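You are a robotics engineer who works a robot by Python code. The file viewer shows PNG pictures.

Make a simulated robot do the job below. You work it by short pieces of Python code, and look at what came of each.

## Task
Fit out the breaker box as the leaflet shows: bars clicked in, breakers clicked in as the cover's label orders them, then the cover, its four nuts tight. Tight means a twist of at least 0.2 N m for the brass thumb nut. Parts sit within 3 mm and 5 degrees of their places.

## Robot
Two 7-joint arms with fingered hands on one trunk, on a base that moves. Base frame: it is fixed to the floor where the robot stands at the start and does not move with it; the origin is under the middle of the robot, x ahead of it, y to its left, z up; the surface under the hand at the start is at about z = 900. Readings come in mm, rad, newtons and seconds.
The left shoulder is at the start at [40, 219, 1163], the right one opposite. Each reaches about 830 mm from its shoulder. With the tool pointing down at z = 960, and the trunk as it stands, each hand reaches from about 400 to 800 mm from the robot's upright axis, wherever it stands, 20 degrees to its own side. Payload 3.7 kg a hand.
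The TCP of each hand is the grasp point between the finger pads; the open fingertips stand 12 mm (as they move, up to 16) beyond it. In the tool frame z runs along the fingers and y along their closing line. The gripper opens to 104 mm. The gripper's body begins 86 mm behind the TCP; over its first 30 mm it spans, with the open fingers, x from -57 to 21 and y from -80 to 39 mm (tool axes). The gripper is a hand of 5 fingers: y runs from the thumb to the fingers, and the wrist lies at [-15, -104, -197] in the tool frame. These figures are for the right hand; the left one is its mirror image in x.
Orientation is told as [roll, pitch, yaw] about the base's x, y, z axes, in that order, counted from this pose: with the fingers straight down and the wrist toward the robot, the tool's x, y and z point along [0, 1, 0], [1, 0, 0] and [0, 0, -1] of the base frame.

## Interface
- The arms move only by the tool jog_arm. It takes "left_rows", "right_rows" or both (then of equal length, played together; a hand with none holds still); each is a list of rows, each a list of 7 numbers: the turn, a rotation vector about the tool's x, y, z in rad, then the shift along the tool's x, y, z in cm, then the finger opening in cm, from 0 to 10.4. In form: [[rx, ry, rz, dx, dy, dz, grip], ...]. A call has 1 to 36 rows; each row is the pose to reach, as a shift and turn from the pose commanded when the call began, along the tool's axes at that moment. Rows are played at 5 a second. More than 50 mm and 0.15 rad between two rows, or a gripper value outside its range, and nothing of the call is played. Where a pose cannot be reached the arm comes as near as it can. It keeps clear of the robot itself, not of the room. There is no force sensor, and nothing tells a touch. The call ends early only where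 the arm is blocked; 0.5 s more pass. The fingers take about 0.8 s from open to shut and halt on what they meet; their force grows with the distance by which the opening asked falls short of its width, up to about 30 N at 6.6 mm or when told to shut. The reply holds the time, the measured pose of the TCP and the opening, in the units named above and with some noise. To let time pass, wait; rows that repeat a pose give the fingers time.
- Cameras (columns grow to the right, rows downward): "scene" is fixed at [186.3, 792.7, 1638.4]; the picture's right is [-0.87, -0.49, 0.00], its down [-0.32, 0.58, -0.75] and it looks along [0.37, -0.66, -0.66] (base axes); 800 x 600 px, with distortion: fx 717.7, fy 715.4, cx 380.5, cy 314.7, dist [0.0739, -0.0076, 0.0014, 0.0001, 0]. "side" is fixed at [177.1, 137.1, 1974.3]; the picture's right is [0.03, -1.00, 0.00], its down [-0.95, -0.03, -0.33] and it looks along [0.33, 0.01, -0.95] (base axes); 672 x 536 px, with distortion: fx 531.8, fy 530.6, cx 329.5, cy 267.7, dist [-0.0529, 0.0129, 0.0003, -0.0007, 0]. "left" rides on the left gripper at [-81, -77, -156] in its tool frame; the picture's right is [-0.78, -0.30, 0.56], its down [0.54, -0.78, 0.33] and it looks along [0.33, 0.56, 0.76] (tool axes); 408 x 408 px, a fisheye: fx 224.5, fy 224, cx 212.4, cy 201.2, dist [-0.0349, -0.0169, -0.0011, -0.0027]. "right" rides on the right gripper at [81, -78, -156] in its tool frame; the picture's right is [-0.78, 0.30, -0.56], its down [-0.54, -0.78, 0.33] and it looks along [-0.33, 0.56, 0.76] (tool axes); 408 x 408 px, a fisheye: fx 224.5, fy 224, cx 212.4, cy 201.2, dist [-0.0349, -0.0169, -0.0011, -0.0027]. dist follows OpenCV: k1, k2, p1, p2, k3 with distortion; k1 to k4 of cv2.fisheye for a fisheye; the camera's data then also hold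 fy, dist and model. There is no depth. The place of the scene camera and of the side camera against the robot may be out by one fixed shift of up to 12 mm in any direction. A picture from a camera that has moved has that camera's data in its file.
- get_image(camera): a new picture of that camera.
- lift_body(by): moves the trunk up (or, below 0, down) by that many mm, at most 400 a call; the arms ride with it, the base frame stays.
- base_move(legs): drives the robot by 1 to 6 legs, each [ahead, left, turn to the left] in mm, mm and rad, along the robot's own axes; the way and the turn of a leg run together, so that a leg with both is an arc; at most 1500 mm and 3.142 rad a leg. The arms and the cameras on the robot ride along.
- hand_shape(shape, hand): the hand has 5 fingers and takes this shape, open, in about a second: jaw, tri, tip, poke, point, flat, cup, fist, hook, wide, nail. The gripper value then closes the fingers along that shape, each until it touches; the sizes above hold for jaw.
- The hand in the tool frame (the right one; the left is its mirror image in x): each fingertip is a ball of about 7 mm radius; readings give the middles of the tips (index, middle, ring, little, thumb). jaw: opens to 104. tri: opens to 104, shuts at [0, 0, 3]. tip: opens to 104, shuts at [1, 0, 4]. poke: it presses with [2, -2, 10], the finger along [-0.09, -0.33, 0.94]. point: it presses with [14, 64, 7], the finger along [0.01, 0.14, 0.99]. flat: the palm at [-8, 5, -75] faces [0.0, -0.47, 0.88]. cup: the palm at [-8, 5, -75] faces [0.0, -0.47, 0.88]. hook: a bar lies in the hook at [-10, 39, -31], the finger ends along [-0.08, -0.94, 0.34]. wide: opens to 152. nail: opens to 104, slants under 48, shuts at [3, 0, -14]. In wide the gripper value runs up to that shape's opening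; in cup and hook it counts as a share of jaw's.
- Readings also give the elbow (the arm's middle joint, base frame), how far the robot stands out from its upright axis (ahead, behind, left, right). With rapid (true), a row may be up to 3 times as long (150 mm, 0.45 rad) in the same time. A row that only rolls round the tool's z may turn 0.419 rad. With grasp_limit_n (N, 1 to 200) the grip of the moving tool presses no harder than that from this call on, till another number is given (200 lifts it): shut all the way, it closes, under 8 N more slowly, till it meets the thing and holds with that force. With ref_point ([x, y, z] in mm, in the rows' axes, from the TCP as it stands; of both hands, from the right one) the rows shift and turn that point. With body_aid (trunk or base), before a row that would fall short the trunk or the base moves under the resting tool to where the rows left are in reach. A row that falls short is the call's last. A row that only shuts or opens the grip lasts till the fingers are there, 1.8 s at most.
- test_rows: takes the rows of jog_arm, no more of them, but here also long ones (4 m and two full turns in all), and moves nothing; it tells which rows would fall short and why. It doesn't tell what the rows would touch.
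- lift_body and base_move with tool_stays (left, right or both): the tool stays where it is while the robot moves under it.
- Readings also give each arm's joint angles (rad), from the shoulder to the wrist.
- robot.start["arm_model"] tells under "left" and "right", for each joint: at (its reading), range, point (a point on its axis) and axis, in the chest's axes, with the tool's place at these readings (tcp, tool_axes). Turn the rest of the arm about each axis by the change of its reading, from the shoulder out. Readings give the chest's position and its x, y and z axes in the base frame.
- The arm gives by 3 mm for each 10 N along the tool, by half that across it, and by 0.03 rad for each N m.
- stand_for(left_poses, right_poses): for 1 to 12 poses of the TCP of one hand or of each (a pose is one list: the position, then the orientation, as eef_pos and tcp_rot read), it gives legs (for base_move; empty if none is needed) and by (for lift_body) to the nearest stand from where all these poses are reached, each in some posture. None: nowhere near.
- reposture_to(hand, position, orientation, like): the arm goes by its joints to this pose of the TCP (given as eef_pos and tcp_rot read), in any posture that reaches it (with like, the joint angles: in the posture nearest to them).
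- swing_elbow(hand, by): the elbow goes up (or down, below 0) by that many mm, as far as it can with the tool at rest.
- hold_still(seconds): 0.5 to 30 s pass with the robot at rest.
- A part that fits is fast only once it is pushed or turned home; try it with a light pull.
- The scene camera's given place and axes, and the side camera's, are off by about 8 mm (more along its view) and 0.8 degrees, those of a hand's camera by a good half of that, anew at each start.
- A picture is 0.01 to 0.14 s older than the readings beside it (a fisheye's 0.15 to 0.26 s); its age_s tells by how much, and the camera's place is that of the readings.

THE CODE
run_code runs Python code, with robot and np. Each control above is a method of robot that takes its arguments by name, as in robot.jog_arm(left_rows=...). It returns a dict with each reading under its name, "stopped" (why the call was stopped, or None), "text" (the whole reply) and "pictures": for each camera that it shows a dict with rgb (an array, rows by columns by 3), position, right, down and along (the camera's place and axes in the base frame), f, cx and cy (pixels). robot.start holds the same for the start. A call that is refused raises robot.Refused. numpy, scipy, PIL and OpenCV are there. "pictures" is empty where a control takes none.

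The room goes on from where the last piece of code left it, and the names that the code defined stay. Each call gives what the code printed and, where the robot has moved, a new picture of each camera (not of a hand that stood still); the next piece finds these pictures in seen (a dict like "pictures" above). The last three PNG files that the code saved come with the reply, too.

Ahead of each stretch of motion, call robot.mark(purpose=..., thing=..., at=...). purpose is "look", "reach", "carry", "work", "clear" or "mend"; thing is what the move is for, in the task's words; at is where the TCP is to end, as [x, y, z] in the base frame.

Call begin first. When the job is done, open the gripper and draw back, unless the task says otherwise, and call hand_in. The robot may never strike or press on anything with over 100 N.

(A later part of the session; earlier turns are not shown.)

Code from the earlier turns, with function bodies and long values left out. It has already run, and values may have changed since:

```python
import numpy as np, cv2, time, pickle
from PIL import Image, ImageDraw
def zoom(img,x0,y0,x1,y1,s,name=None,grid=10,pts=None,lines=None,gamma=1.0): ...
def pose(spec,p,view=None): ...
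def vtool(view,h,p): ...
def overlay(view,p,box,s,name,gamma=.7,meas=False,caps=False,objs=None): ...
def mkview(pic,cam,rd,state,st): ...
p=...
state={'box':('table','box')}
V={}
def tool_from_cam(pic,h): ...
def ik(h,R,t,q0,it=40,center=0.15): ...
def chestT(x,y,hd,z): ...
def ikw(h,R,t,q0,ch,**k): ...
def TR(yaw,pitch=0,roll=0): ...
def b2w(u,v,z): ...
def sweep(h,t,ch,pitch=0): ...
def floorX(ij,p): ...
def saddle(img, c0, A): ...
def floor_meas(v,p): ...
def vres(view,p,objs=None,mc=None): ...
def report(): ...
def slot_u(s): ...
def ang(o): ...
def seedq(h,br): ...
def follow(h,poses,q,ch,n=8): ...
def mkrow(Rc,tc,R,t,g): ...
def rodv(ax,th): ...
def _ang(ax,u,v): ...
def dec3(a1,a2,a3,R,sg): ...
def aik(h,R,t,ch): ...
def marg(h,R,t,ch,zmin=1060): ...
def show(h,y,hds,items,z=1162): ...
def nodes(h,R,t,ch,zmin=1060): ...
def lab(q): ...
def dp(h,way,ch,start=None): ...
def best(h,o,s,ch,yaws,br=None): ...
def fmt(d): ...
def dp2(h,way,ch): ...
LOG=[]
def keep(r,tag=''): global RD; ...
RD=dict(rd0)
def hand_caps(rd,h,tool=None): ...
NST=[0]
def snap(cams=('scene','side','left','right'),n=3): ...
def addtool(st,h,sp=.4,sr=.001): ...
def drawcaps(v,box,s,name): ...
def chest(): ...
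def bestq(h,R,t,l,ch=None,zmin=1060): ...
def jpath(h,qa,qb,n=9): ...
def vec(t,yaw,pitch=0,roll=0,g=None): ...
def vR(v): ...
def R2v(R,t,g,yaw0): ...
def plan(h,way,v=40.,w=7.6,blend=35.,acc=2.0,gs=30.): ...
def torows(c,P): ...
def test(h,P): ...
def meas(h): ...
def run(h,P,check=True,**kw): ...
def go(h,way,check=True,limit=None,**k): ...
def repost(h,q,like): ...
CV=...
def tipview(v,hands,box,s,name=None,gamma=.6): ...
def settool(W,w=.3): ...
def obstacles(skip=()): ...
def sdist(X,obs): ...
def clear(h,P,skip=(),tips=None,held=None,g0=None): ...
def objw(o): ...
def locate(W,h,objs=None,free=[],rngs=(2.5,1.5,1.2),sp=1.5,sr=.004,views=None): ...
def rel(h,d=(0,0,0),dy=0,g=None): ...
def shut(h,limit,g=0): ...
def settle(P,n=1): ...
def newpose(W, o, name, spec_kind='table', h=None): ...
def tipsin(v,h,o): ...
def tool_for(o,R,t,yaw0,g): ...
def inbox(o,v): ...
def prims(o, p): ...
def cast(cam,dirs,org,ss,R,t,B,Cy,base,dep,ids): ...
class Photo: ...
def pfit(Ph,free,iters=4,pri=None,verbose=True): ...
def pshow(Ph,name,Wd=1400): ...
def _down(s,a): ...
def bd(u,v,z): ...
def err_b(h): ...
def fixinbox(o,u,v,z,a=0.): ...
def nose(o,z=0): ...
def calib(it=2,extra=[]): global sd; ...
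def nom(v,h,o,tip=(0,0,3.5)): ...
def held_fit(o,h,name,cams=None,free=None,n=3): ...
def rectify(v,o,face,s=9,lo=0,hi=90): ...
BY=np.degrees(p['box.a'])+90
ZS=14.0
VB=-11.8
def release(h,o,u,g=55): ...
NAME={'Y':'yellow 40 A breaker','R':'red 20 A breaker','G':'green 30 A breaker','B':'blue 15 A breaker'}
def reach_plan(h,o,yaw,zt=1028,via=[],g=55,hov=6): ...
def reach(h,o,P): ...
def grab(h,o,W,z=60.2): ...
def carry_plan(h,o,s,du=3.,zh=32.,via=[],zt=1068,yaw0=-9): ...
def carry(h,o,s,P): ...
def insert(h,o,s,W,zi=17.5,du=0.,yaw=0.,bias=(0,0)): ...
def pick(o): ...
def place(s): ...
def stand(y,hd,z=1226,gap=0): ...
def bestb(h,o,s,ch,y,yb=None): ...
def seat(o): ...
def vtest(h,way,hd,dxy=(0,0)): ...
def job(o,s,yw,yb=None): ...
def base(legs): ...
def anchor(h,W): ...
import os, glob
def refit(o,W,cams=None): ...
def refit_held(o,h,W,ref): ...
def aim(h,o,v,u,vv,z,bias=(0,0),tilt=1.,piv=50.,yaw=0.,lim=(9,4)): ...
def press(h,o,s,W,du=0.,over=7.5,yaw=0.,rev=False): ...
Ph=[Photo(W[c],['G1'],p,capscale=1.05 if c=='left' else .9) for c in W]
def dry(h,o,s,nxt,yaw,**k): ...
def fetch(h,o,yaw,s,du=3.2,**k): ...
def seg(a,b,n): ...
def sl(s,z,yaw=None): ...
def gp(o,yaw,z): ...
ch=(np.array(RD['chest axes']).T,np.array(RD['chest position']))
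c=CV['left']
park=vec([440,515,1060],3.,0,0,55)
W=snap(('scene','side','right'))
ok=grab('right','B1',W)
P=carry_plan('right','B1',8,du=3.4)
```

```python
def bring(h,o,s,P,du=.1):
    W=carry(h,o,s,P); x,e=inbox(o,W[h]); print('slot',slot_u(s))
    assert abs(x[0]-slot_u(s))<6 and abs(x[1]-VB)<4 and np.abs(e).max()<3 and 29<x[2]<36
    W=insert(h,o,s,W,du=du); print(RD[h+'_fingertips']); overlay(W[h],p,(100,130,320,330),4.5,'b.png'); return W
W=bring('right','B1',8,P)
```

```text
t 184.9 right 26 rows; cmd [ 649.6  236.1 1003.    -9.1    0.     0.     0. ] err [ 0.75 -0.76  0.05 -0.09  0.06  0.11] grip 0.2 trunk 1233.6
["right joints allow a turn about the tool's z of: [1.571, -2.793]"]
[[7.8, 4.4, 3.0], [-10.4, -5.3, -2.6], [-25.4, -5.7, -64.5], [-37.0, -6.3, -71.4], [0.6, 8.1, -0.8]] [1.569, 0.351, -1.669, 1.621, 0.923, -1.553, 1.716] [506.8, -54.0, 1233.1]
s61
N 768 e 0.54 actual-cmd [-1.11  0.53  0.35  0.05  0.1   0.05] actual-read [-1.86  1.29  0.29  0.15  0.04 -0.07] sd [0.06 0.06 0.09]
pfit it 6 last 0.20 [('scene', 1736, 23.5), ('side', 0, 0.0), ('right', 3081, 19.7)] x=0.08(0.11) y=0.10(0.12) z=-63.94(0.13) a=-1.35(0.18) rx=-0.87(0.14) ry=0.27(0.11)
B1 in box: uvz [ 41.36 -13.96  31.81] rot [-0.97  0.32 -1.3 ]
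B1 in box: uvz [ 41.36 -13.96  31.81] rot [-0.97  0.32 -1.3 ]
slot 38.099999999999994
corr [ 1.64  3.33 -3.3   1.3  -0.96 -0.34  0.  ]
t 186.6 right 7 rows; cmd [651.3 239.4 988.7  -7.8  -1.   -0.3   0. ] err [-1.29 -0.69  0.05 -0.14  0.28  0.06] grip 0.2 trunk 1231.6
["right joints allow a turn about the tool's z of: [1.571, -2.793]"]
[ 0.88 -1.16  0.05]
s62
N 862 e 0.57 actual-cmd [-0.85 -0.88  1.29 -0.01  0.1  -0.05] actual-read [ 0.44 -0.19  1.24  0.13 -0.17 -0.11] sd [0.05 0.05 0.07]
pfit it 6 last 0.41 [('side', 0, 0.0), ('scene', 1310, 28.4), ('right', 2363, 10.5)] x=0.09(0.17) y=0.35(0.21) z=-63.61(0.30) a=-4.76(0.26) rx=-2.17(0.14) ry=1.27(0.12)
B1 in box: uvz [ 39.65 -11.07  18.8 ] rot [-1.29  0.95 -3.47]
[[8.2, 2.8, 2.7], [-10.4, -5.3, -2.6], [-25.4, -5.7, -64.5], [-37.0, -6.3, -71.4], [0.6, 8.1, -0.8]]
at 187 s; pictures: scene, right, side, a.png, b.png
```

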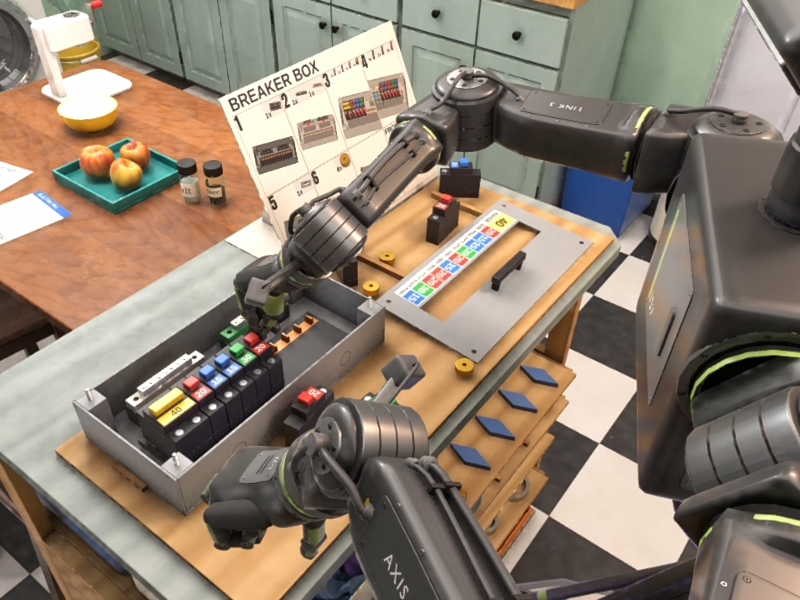

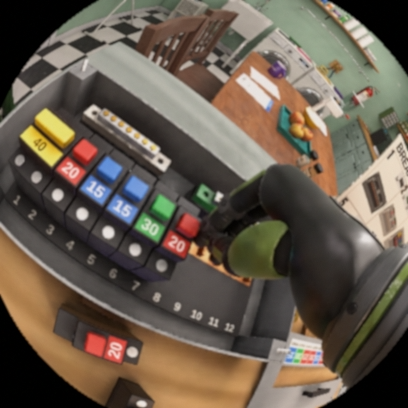

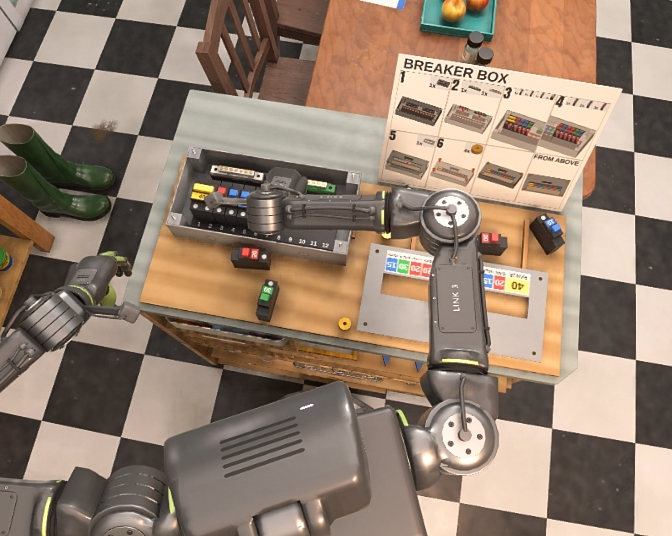

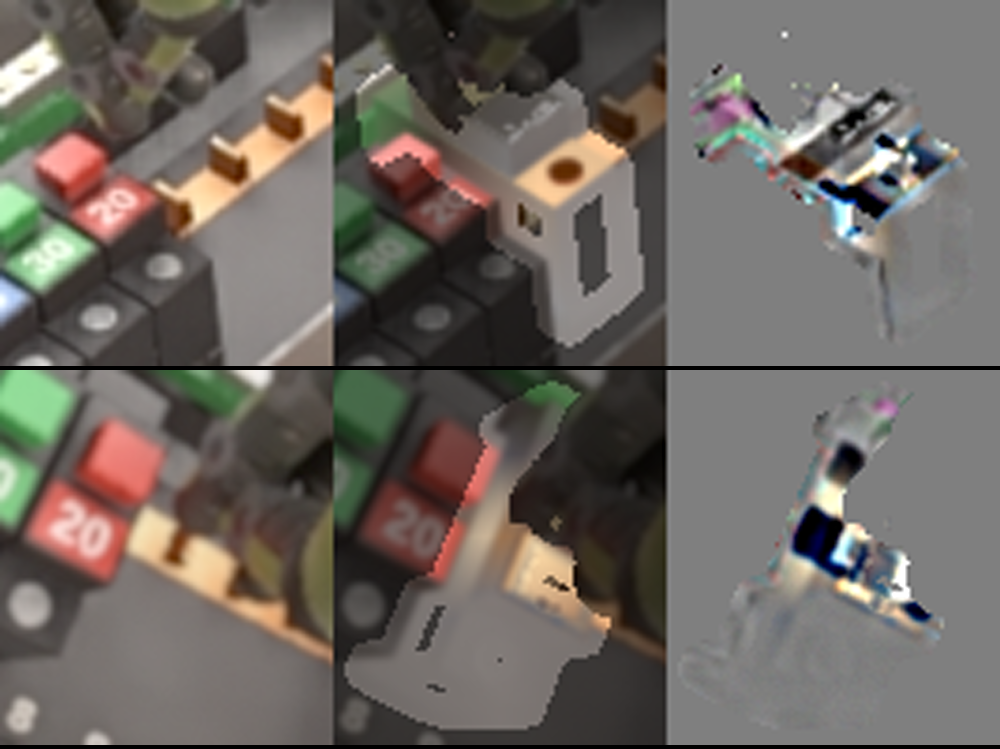

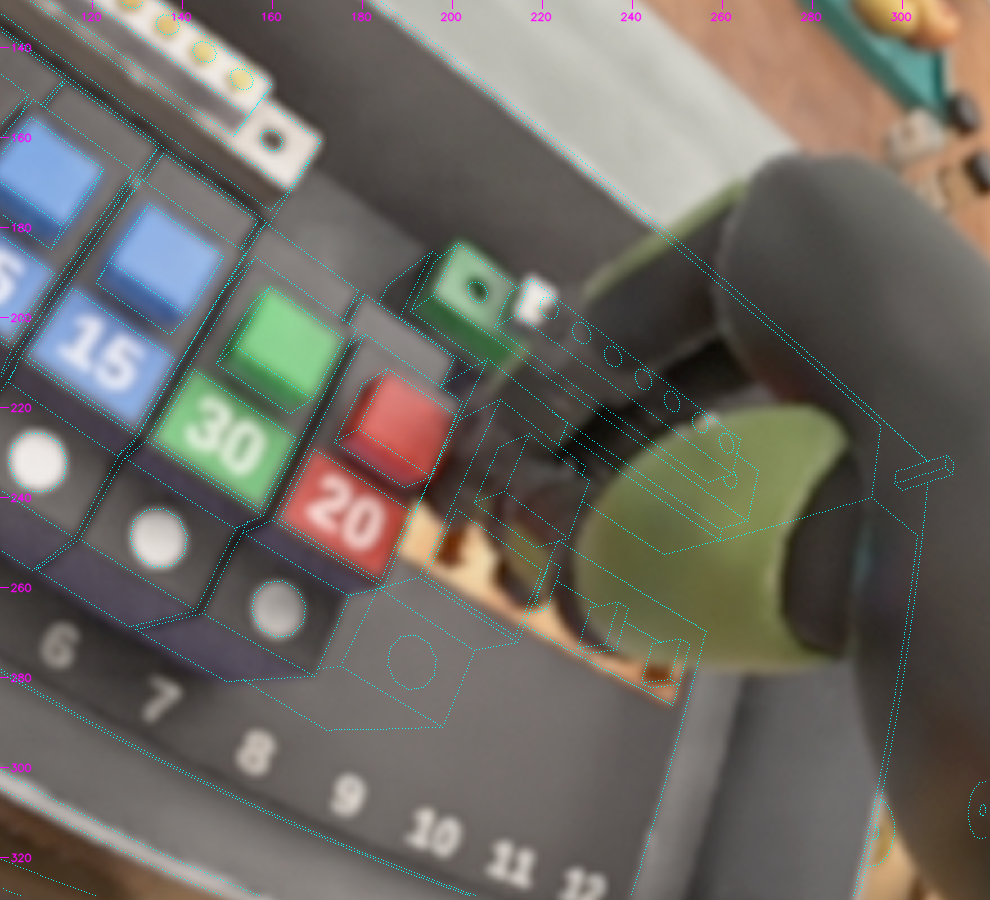

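```python
print([k for k in p if k.startswith('B1') and k.endswith('.x')], V['s60scene']['state']['B1'])
state['B1']=V['s60scene']['state']['B1']
W=snap(('scene','side','left','right'),4); settool(W)
ims=[]
for k,box,s in(('s61scene',(300,200,410,310),6),('s63scene',(300,200,410,310),6)):
    v=V[k]; v['state']['B1']=state['B1']; ims.append(overlay(v,p,box,s,None,gamma=.6))
Image.fromarray(np.hstack(ims)).save('a.png')
ims=[]
for k,box,s in(('s61side',(360,170,450,260),7),('s63side',(360,170,450,260),7)):
    v=V[k]; v['state']['B1']=state['B1']; ims.append(overlay(v,p,box,s,None,gamma=.6))
Image.fromarray(np.hstack(ims)).save('b.png')
overlay(W['left'],p,(280,0,408,200),5,'c.png')
```

```text
['B1.x', 'B1H0.x', 'B1H60.x', 'B1H61.x'] ('table', 'B1')
s63
at 187 s; pictures: a.png, b.png, c.png
```

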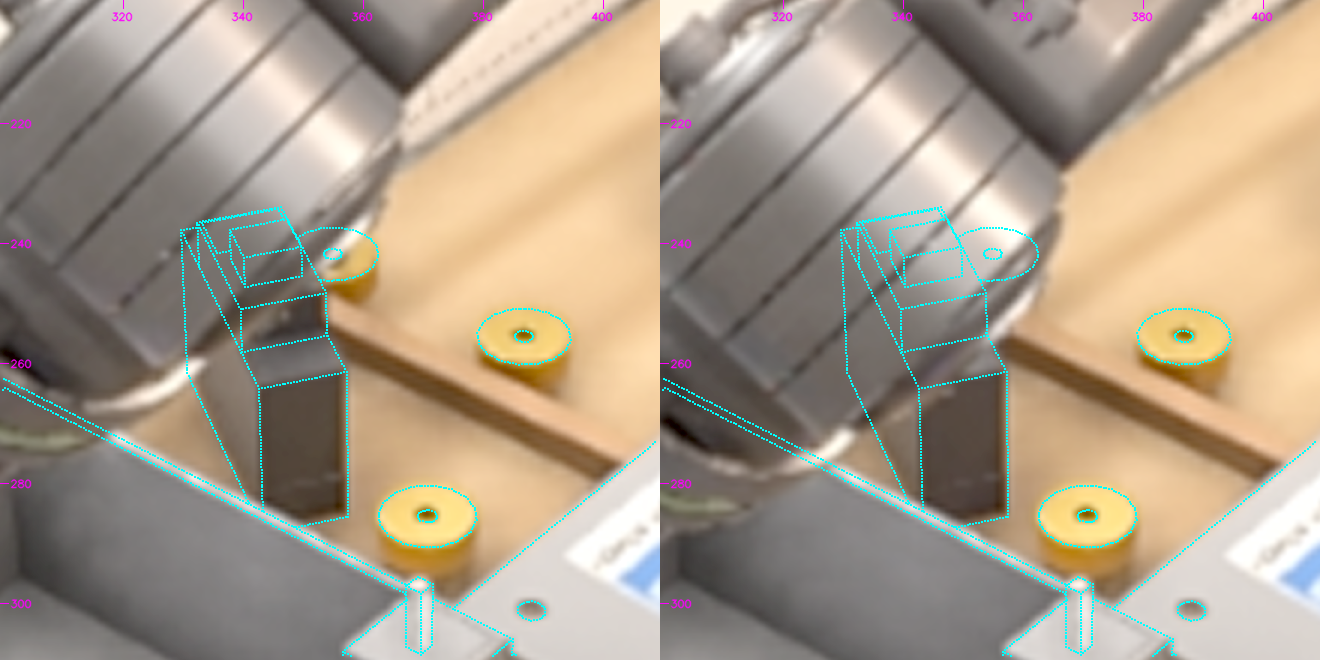

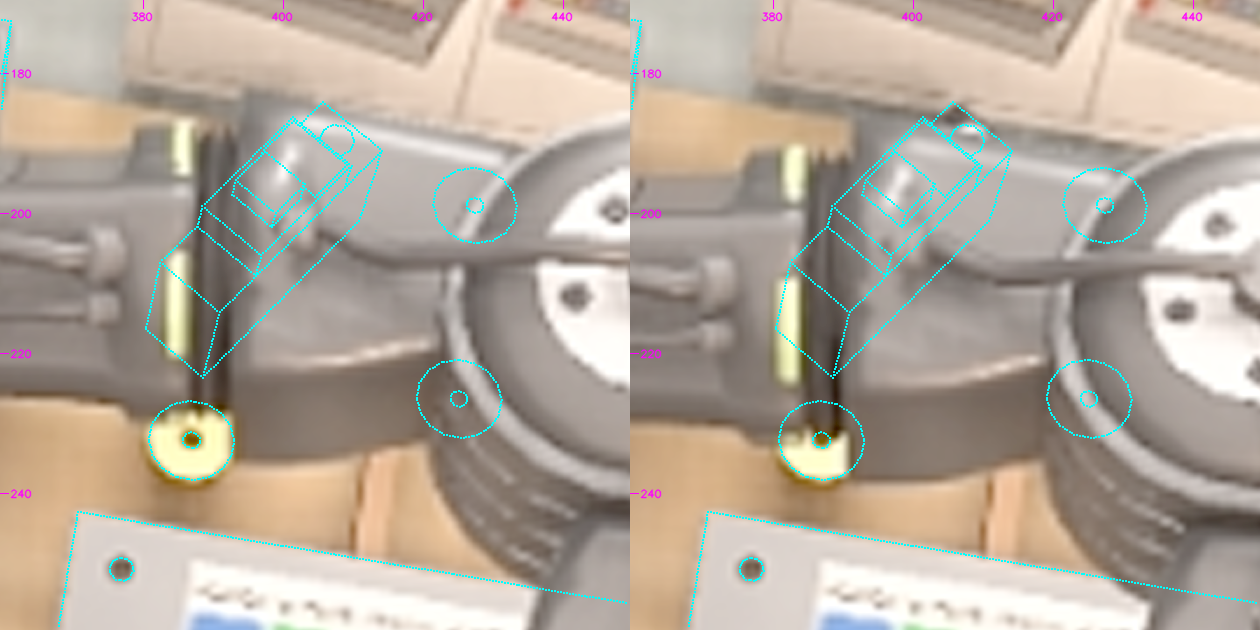

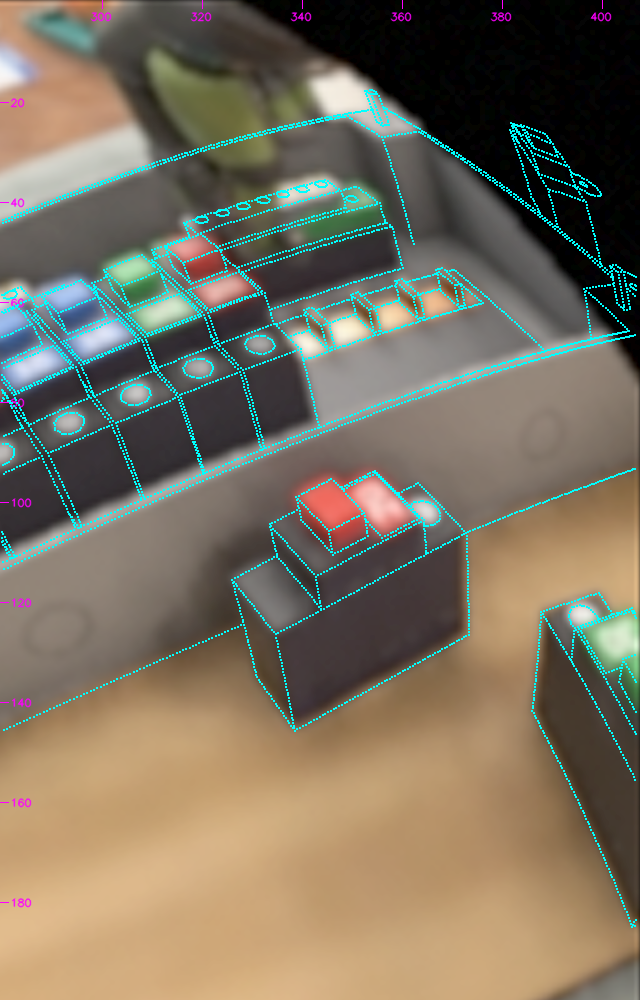

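```python
print(len(LOG)); 
for i,l in enumerate(LOG[-8:]): print(len(LOG)-8+i,l[0],list(l[1].keys())[:6], l[1].get('t'), [type(x) for x in l[2:]], list(l[2].keys()) if len(l)>2 else None)
print(os.listdir('/workdir/runs/start0')[-20:])
```

```text
98
90 jog ['stopped', 'text', 't', 'left_eef_pos', 'left_tcp_rot', 'left_grip_width'] 170.8 [<class 'dict'>] []
91 jog ['stopped', 'text', 't', 'left_eef_pos', 'left_tcp_rot', 'left_grip_width'] 172.1 [<class 'dict'>] []
92 jog ['stopped', 'text', 't', 'left_eef_pos', 'left_tcp_rot', 'left_grip_width'] 172.8 [<class 'dict'>] []
93 jog ['stopped', 'text', 't', 'left_eef_pos', 'left_tcp_rot', 'left_grip_width'] 176.3 [<class 'dict'>] []
94 jog ['stopped', 'text', 't', 'left_eef_pos', 'left_tcp_rot', 'left_grip_width'] 177.4 [<class 'dict'>] []
95 jog ['stopped', 'text', 't', 'left_eef_pos', 'left_tcp_rot', 'left_grip_width'] 178.9 [<class 'dict'>] []
96 jog ['stopped', 'text', 't', 'left_eef_pos', 'left_tcp_rot', 'left_grip_width'] 184.9 [<class 'dict'>] []
97 jog ['stopped', 'text', 't', 'left_eef_pos', 'left_tcp_rot', 'left_grip_width'] 186.6 [<class 'dict'>] []
['now.json', '.link', 'lib9.py', 'lib3.py', '.new', 'a.png', 'lib4.py', '.mark', 'lib8.py', 'c.png', '.shown', 'lib6.py', 'lib.py', 'lib2.py', 'printed.txt', 'lib5.py', 'lib7.py', 'pics', 'b.png']
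at 187 s; pictures: none, as the robot has not moved
```

```python
f=sorted(glob.glob('/workdir/runs/start0/pics/*'),key=os.path.getmtime); print(len(f)); print([os.path.basename(x) for x in f[-75:]])
for i in (94,95): print(LOG[i][1]['text'])
```

```text
1598
['611_side.png', '336_side.png', '510_left.json', '191_side.json', '156_scene.json', '047_side.png', '264_scene.png', '749_left.png', '013_side.png', '680_left.json', '360_scene.png', '255_side.json', '627_side.png', '683_side.json', '277_side.json', '184_side.png', '429_scene.json', '692_left.json', '521_side.png', '317_scene.png', '001_scene.json', '259_left.png', '142_side.png', '158_side.png', '692_right.png', '094_left.json', '246_left.png', '267_side.png', '119_left.json', '490_scene.json', '340_scene.json', '636_side.png', '371_scene.json', '060_left.png', '134_right.png', '357_side.png', '160_side.png', '443_scene.json', '305_right.png', '296_left.json', '729_side.json', '620_left.json', '000_right.json', '203_left.png', '435_scene.png', '482_right.png', '043_scene.png', '000_side.png', '416_right.json', '164_side.json', '584_scene.json', '428_right.json', '313_right.png', '743_side.png', '161_left.json', '607_side.json', '134_left.json', '182_side.png', '283_side.json', '077_left.json', '031_right.json', '724_right.png', '733_scene.png', '542_side.png', '668_side.json', '279_left.json', '061_left.png', '636_right.png', '510_side.png', '443_side.json', '300_side.png', '636_scene.png', '297_side.png', '503_side.png', '671_scene.png']
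t: 177.4
left_eef_pos: [438.5, 513.5, 1060.2]
left_tcp_rot: [-0.004, -0.001, 0.051]
left_grip_width: 54.9
left_shape: tri
left_fingertips: [[-8.2, 33.4, 4.4], [8.1, 33.7, 4.2], [25.4, -6.8, -56.4], [37.6, -7.5, -61.9], [0.1, -36.1, 3.5]]
left_joint angles: [2.175, 1.304, -2.136, 2.3, 1.199, -1.037, 0.913]
left_elbow: [95.0, 697.4, 1277.4]
right_eef_pos: [681.6, -8.6, 970.5]
right_tcp_rot: [0.003, 0.002, 2.4]
right_grip_width: 55.0
right_shape: tri
right_fingertips: [[9.2, 35.0, 3.9], [-8.8, 35.2, 4.2], [-24.9, -6.2, -55.3], [-36.3, -8.1, -61.6], [0.1, -35.8, 3.1]]
right_joint angles: [1.388, 0.653, -1.379, 0.773, 1.995, -1.808, -1.988]
right_elbow: [485.9, -148.2, 1186.1]
right joints allow a turn about the tool's z of: [4.712, -1.047]
trunk travel left (down, up): [-469.0, 3.0]
robot x, y, heading: [95.9, 162.2, 0.251]
stands out: [644.0, 289.0, 592.0, 463.0]
chest position: [100.3, 161.2, 1230.5]
chest axes: [[0.9699, 0.2433, -0.0025], [-0.2433, 0.9699, -0.0002], [0.0024, 0.0009, 1.0]]
t: 178.9
left_eef_pos: [438.6, 513.4, 1060.1]
left_tcp_rot: [-0.005, -0.003, 0.05]
left_grip_width: 54.9
left_shape: tri
left_fingertips: [[-8.2, 33.4, 4.4], [8.1, 33.7, 4.2], [25.4, -6.8, -56.4], [37.6, -7.5, -61.9], [0.1, -36.1, 3.5]]
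left_joint angles: [2.175, 1.304, -2.136, 2.3, 1.199, -1.037, 0.913]
left_elbow: [95.0, 697.4, 1277.4]
right_eef_pos: [681.7, -8.9, 970.3]
right_tcp_rot: [0.003, 0.004, 2.4]
right_grip_width: 32.9
right_shape: tri
right_fingertips: [[9.0, 24.3, 4.3], [-8.8, 23.7, 3.4], [-24.3, -7.0, -61.4], [-35.6, -7.8, -66.5], [-0.3, -25.9, 3.3]]
right_joint angles: [1.388, 0.654, -1.379, 0.773, 1.993, -1.806, -1.988]
right_elbow: [485.9, -148.2, 1186.1]
right joints allow a turn about the tool's z of: [4.712, -1.047]
trunk travel left (down, up): [-469.0, 3.0]
robot x, y, heading: [95.9, 162.2, 0.251]
stands out: [644.0, 289.0, 592.0, 463.0]
chest position: [100.5, 161.1, 1230.4]
chest axes: [[0.97, 0.2433, -0.0027], [-0.2433, 0.97, -0.0002], [0.0025, 0.0008, 1.0]]
at 187 s; pictures: none, as the robot has not moved
```

```python
import json
f=sorted(glob.glob('/workdir/runs/start0/pics/*_right.json'))
out=[]
for x in f[-75:]:
    j=json.load(open(x)); out.append((os.path.basename(x),np.round(j['position']).tolist()))
print(json.load(open(f[-1])).keys())
last=None
for o in out:
    if last is None or np.abs(np.array(o[1])-last).max()>1.5: print(o)
    last=np.array(o[1])
```

```text
dict_keys(['position', 'right', 'down', 'along', 'f', 'cx', 'cy', 'fy', 'dist', 'model', 'age_s'])
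('453_right.json', [601.0, 427.0, 1143.0])
('480_right.json', [541.0, -240.0, 1133.0])
('487_right.json', [544.0, -242.0, 1127.0])
('496_right.json', [596.0, 403.0, 1158.0])
('507_right.json', [603.0, 403.0, 1147.0])
('512_right.json', [650.0, 423.0, 1144.0])
('538_right.json', [601.0, 408.0, 1146.0])
('551_right.json', [598.0, 404.0, 1142.0])
('556_right.json', [598.0, 406.0, 1141.0])
('581_right.json', [680.0, -120.0, 1137.0])
('599_right.json', [681.0, -122.0, 1137.0])
('708_right.json', [681.0, -122.0, 1136.0])
('715_right.json', [683.0, -120.0, 1128.0])
('724_right.json', [586.0, 328.0, 1160.0])
('734_right.json', [583.0, 330.0, 1145.0])
at 187 s; pictures: none, as the robot has not moved
```

```python
def loadpic(n):
    j=json.load(open('/workdir/runs/start0/pics/%s.json'%n)); j['rgb']=np.array(Image.open('/workdir/runs/start0/pics/%s.png'%n).convert('RGB')); return j
A=loadpic('487_right'); B=loadpic('715_right')
Image.fromarray(np.hstack([zoom(A['rgb'],150,180,260,310,6,gamma=.55),zoom(B['rgb'],150,180,260,310,6,gamma=.55)])).save('a.png')
for nm,pic,rd,o,st0 in(('xB3',A,[l[1] for l in LOG if l[1].get('t')==118.6][0],'B3','s40right'),('xB1',B,LOG[95][1],'B1','s60right')):
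    v=mkview(pic,'right',rd,V[st0]['state'],nm); v['tool']['right']=tool_from_cam(pic,'right')
    Wx={'right':v}; a=locate(Wx,'right'); print(nom(v,'right',o)[:2])
    Rt,tt=vtool(v,'right',p); Rb,tb=pose(v['state'][o],p); print([ (Rb.T@(tt+Rt@np.array(t)-tb)).round(1) for t in np.array(rd['right_fingertips'])[[0,1,4]]])
```

```text
N 914 e 0.59 actual-cmd [  -0.28 -441.91  -17.48   73.85    1.2     0.44] actual-read [   1.01 -441.23  -17.54   73.99    0.93    0.38] sd [0.05 0.06 0.09]
(array([ 0.45,  0.68, 60.12]), np.float64(0.08296320491825893))
[array([-8.9, 24.5, 59.3]), array([ 9.4, 25.1, 60.8]), array([  0.9, -26.3,  60.8])]
N 540 e 0.61 actual-cmd [  31.21 -246.39  -17.25  145.37    1.11    0.54] actual-read [  32.5  -245.71  -17.3   145.51    0.83    0.48] sd [0.07 0.1  0.17]
(array([ 1.03, -0.29, 60.36]), np.float64(0.08187748854796578))
[array([-8. , 24. , 59.5]), array([ 9.8, 23.4, 60.4]), array([  1.4, -26.2,  60.6])]
at 187 s; pictures: a.png
```

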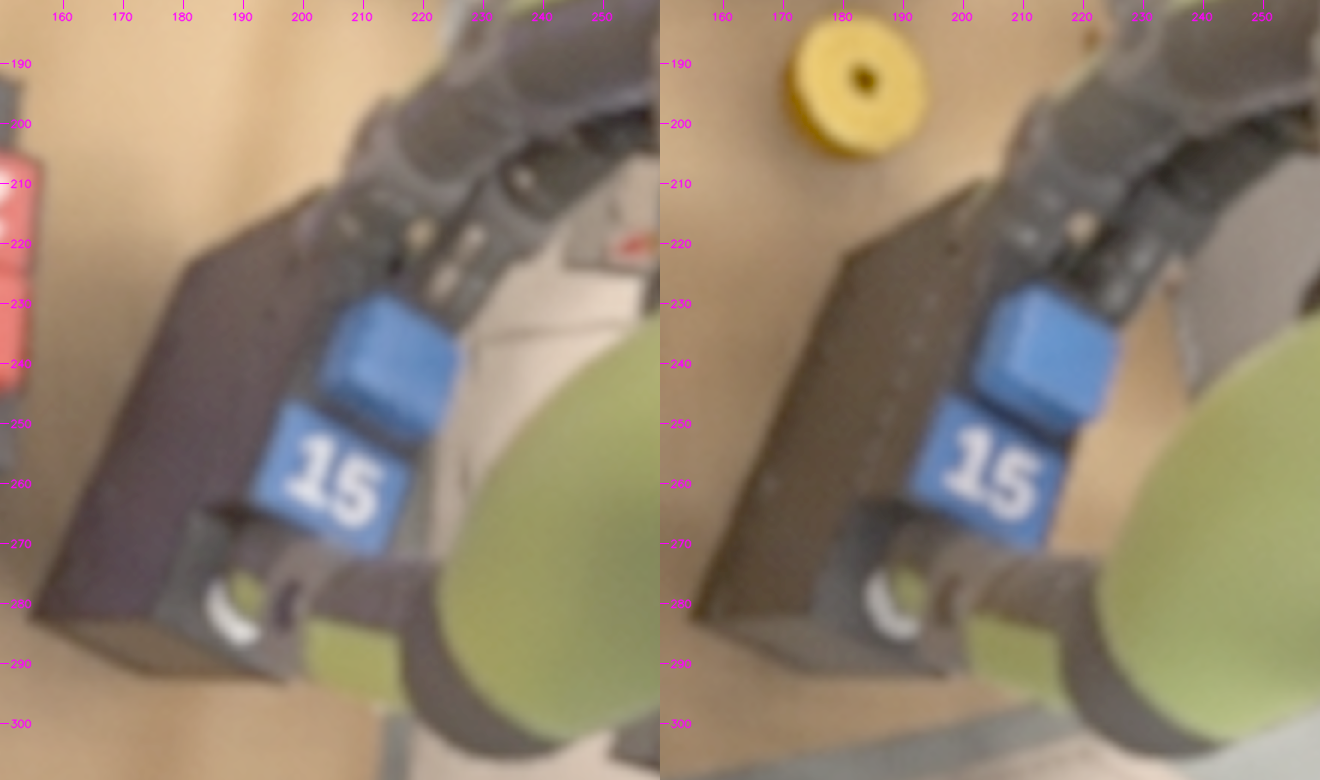

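```python
P=reach_plan('right','B1',ang('B1')); clear('right',P,tips=[[9.2,35,3.9],[-8.8,35.2,4.2],[-24.9,-6.2,-55.3],[-36.3,-8.1,-61.6],[.1,-35.8,3.1]],g0=55)
robot.mark(purpose='mend',thing=NAME['B']+': slipped, fetch it again',at=[float(x) for x in (nose('B1')+[0,0,3.5]).round()])
run('right',P); print(RD['right_fingertips'],RD['right_joint angles'])
W=snap(('scene','side','right')); settool(W); a=locate(W,'right',objs=[k for k in state if k!='B1']); print(nom(W['right'],'right','B1')[:2])
overlay(W['right'],p,(100,150,300,330),5,'a.png'); overlay(W['scene'],p,(300,200,410,310),7,'b.png')
```

```text
clear(22 rows): thumb3-B1 6.2@20, idx3-B1 8.1@20, mid3-B1 8.2@20, idx3-R3 11.2@0
t 192.1 right 22 rows; cmd [680.2  -7.4 976.6 137.5   0.    0.   55. ] err [ 0.36 -0.75  0.15  0.05 -0.11 -0.11] grip 54.5 trunk 1230.1
["right joints allow a turn about the tool's z of: [4.712, -1.047]"]
[[7.9, 33.7, 3.5], [-9.4, 34.1, 3.9], [-24.6, -7.1, -55.8], [-35.6, -8.0, -62.5], [-0.2, -36.0, 3.4]] [1.436, 0.665, -1.477, 0.785, 2.073, -1.787, -1.995]
s64
N 477 e 0.54 actual-cmd [ 2.05 -0.42  1.04  0.1   0.01 -0.01] actual-read [1.69 0.33 0.88 0.05 0.13 0.11] sd [0.08 0.11 0.2 ]
(array([ 0.26, -0.71, 66.54]), np.float64(0.0961219634581145))
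at 192 s; pictures: scene, right, side, a.png, b.png
```

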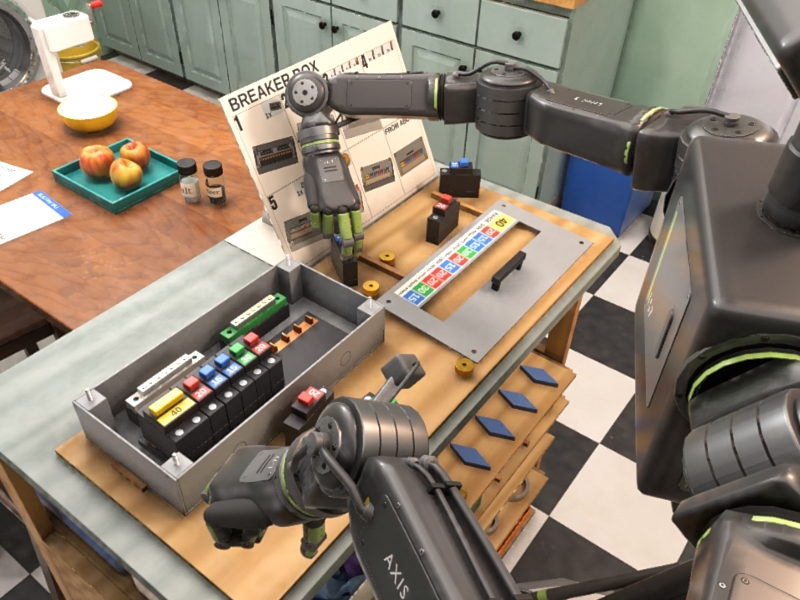

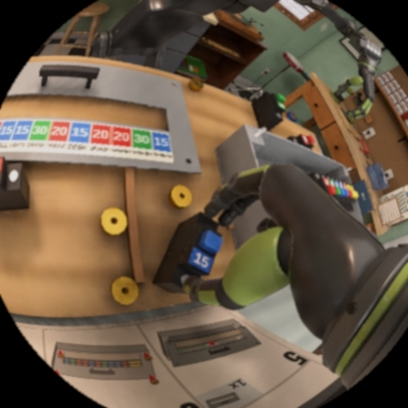

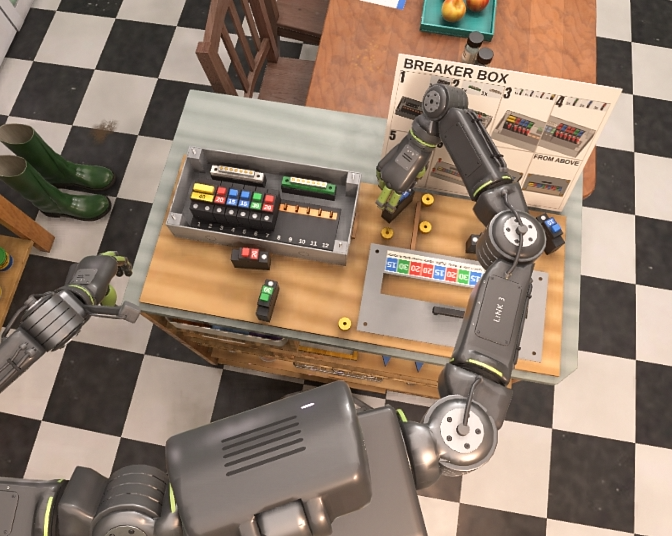

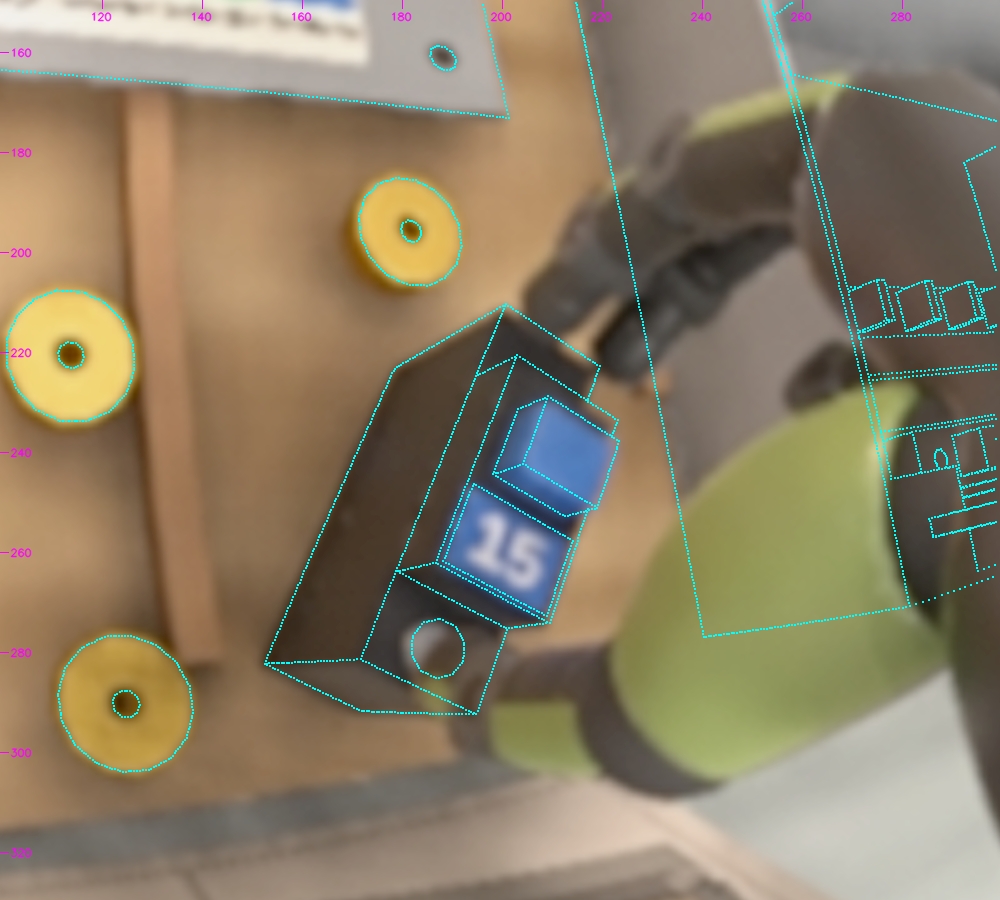

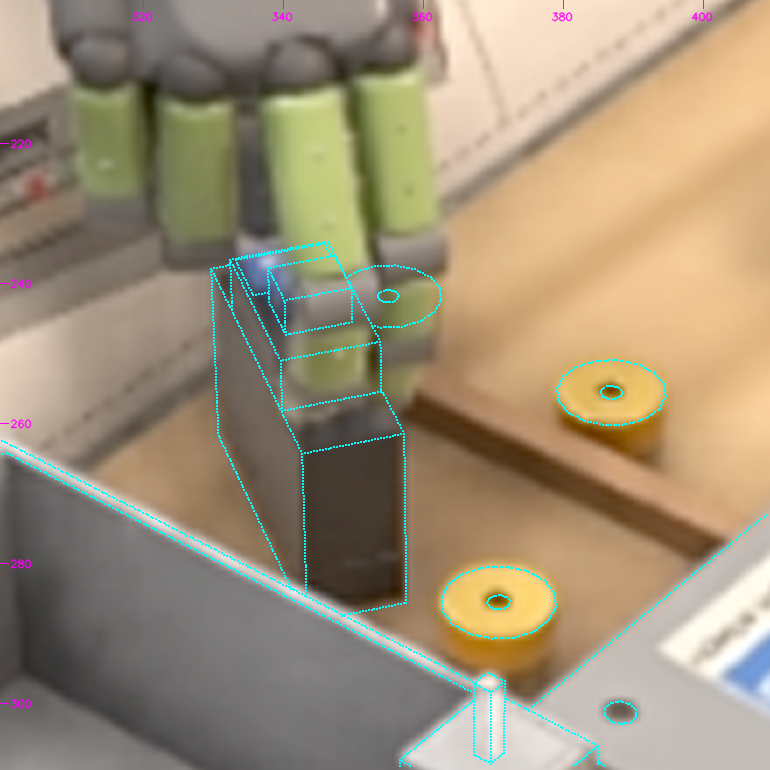

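```python
stB=state['B1']
ok=grab('right','B1',W,z=59.2); print(ok)
assert ok
robot.mark(purpose='carry',thing=NAME['B'],at=[float(x) for x in b2w(slot_u(8),VB,ZS+63.5).round()])
run('right',settle(plan('right',[rel('right',(0,0,10))],v=5),1),check=False); print(RD['right_fingertips'])
W,a,ks,Ph=held_fit('B1','right','B1H%d'%NST[0]); print(pose(W['right']['state']['B1'],p,W['right'])[1]); pshow(Ph,'a.png',1000)
```

```text
t 192.9 right 3 rows; cmd [679.4  -7.  969.3 137.4   0.    0.   55. ] err [-0.89  0.62  1.09  0.14 -0.11 -0.11] grip 54.9 trunk 1230.1
["right joints allow a turn about the tool's z of: [4.712, -1.047]"]
t 193.6 right 1 rows; cmd [679.4  -7.  969.3 137.4   0.    0.    0. ] err [-0.59  0.42  1.19  0.03  0.   -0.11] grip 46.8 trunk 1230.1
["right joints allow a turn about the tool's z of: [4.712, -1.047]"]
[[9.1, 32.2, 4.1], [-9.7, 25.7, 3.5], [-24.6, -7.1, -55.8], [-35.6, -8.0, -62.5], [0.4, -31.8, 3.1]]
tip span 60.75
False
Traceback (most recent call last):
  File "code123", line 3, in <module>
    assert ok
           ^^
AssertionError
at 194 s; pictures: scene, right, side
```

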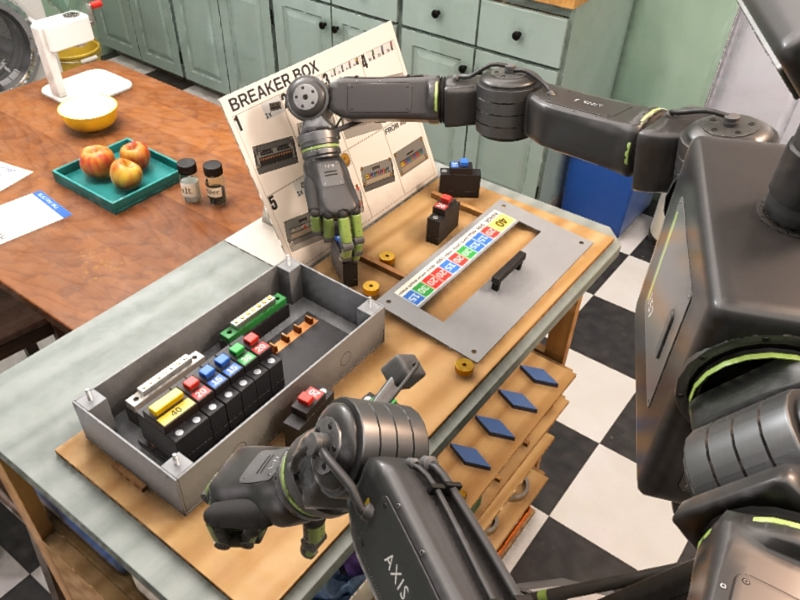

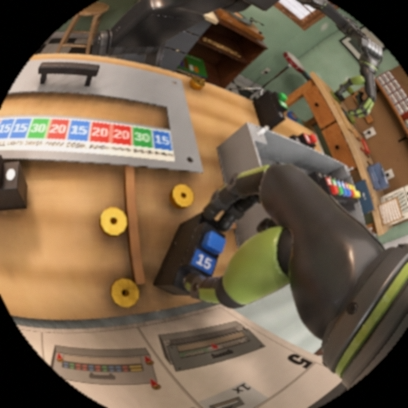

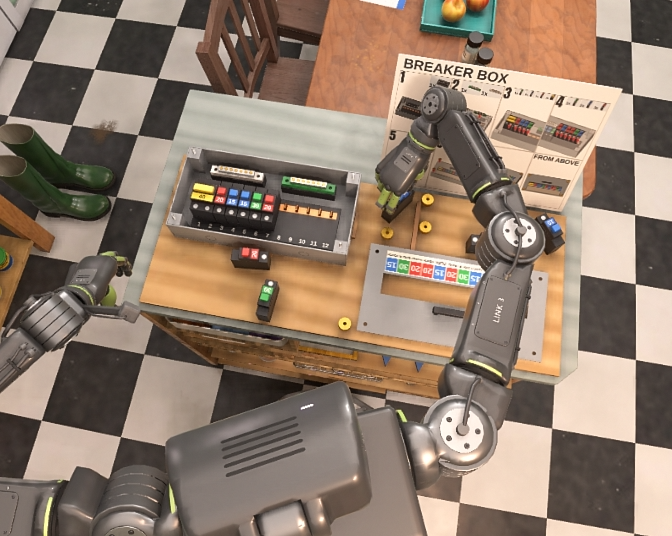

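```python
state['B1']=stB
W=snap(('scene','side','right')); settool(W); a=locate(W,'right'); print(nom(W['right'],'right','B1')[:2])
overlay(W['right'],p,(140,170,270,310),7,'a.png')
run('right',[rel('right',(0,0,2.2))]*3,check=False); print(RD['right_fingertips'])
W=snap(('scene','side','right')); settool(W); a=locate(W,'right'); print(nom(W['right'],'right','B1')[:2])
overlay(W['right'],p,(140,170,270,310),7,'b.png')
```

```text
s65
N 578 e 0.60 actual-cmd [ 1.2   1.23  2.86  0.26  0.18 -0.07] actual-read [1.79 0.81 1.67 0.23 0.18 0.04] sd [0.06 0.11 0.16]
(array([ 0.65,  1.94, 61.03]), np.float64(0.16034719523162633))
t 194.7 right 3 rows; cmd [679.4  -7.  971.5 137.4   0.    0.    0. ] err [ 0.61 -0.38 -0.41  0.14 -0.11  0.  ] grip 31.8 trunk 1230.1
["right joints allow a turn about the tool's z of: [4.712, -1.047]"]
[[7.5, 24.6, 4.3], [-11.2, 22.8, 3.8], [-25.5, -7.3, -60.9], [-35.7, -7.0, -67.2], [0.6, -26.2, 3.3]]
s66
N 522 e 0.57 actual-cmd [ 1.18  0.2   1.    0.21  0.03 -0.01] actual-read [ 0.57  0.58  1.41  0.07  0.15 -0.01] sd [0.07 0.1  0.17]
(array([-0.13,  1.27, 61.37]), np.float64(0.11762476062185281))
at 195 s; pictures: scene, right, side, a.png, b.png
```

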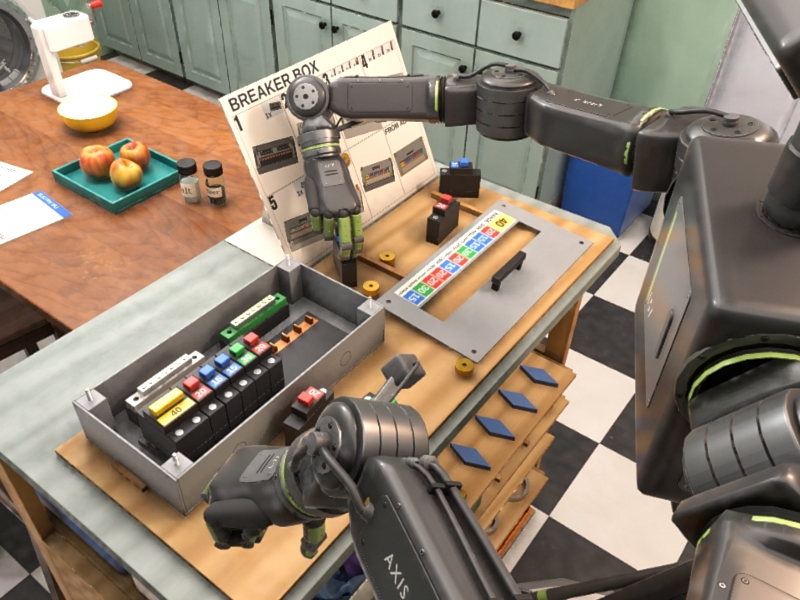

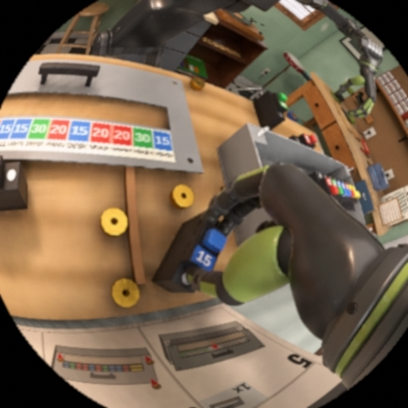

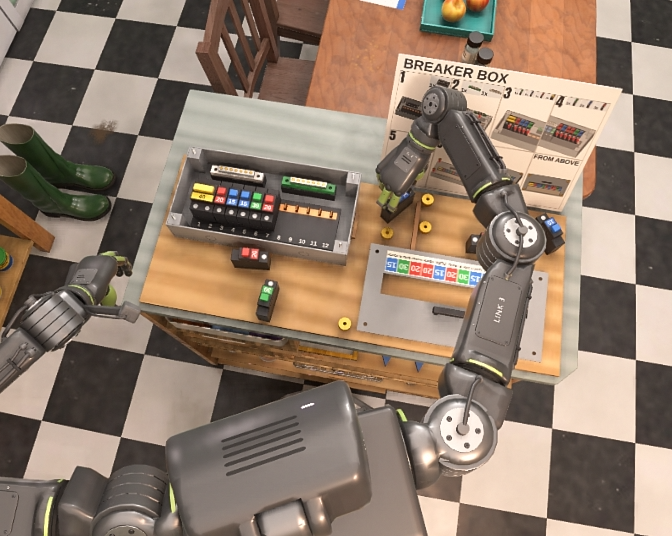

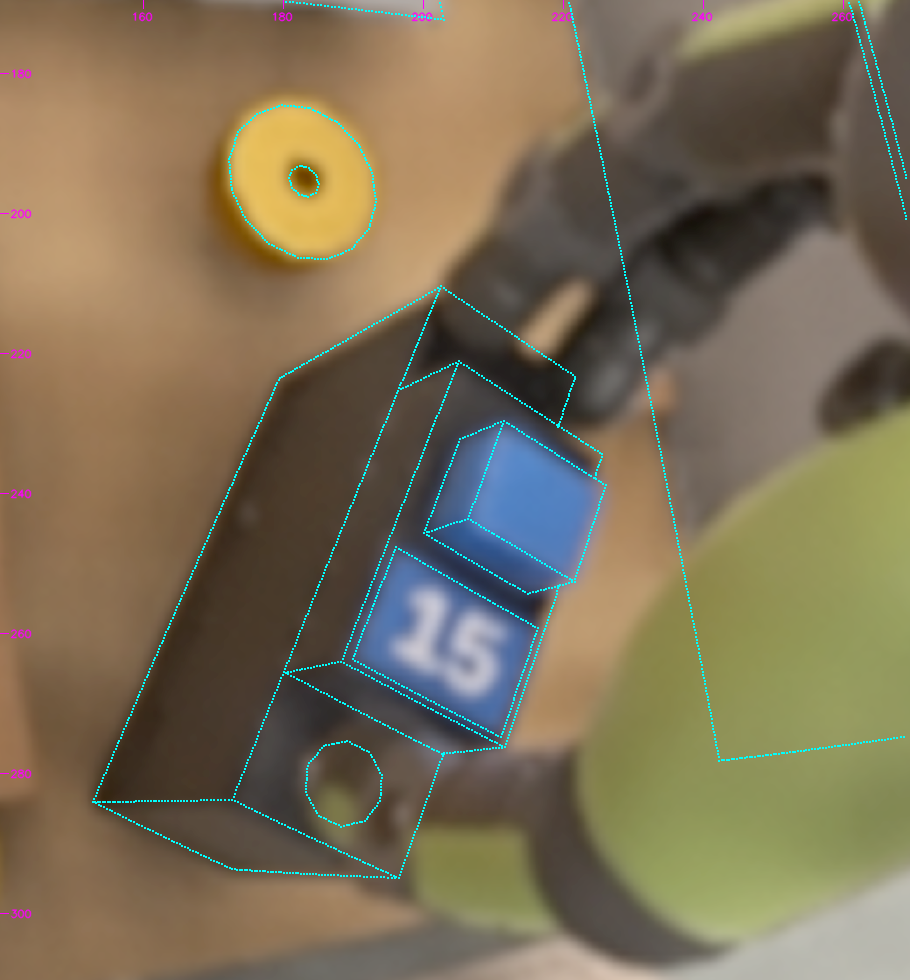

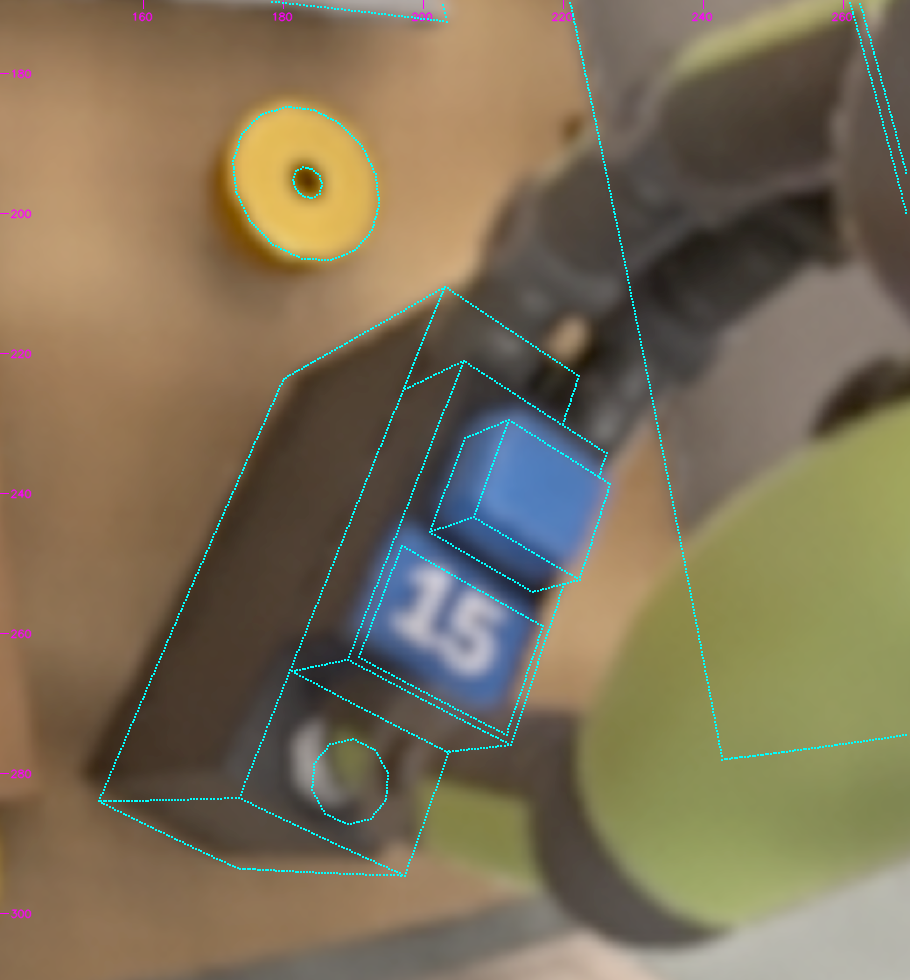

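```python
state['B1']=('hand','B1H0','right'); p.update({'B1H0.z':-64.,'B1H0.a':np.radians(-3)})
robot.mark(purpose='carry',thing=NAME['B'],at=[float(x) for x in b2w(slot_u(8),VB,ZS+63.5).round()])
run('right',settle(plan('right',[rel('right',(0,0,10))],v=5),1),check=False); print(RD['right_fingertips'])
W,a,ks,Ph=held_fit('B1','right','B1H%d'%NST[0]); pfit(Ph,ks,8); print(pose(W['right']['state']['B1'],p,W['right'])[1]-[0,0,p['z0']]); pshow(Ph,'a.png',1000)
overlay(W['right'],p,(140,170,270,310),7,'b.png')
```

```text
t 196.2 right 6 rows; cmd [679.4  -7.  981.5 137.4   0.    0.    0. ] err [-0.19 -0.38  0.19  0.14 -0.11 -0.11] grip 31.3 trunk 1230.1
["right joints allow a turn about the tool's z of: [4.712, -1.047]"]
[[7.5, 24.6, 4.3], [-11.2, 22.8, 3.8], [-25.0, -3.8, -66.5], [-36.9, -5.5, -70.6], [0.6, -26.2, 3.3]]
s67
N 472 e 0.53 actual-cmd [1.49 0.94 1.03 0.2  0.04 0.01] actual-read [1.68 1.31 0.85 0.05 0.15 0.12] sd [0.08 0.12 0.21]
pfit it 6 last 0.02 [('scene', 938, 12.7), ('side', 649, 9.2), ('right', 2967, 6.0)] x=-0.76(0.08) y=-0.76(0.11) z=-64.63(0.11) a=-4.22(0.09) rx=-0.89(0.14) ry=0.38(0.10)
pfit it 0 last 0.03 [('scene', 937, 12.7), ('side', 649, 9.2), ('right', 2965, 6.0)] x=-0.77(0.07) y=-0.76(0.10) z=-64.64(0.11) a=-4.21(0.09) rx=-0.90(0.12) ry=0.42(0.10)
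[680.94  -7.2   10.26]
at 196 s; pictures: scene, right, side, a.png, b.png
```

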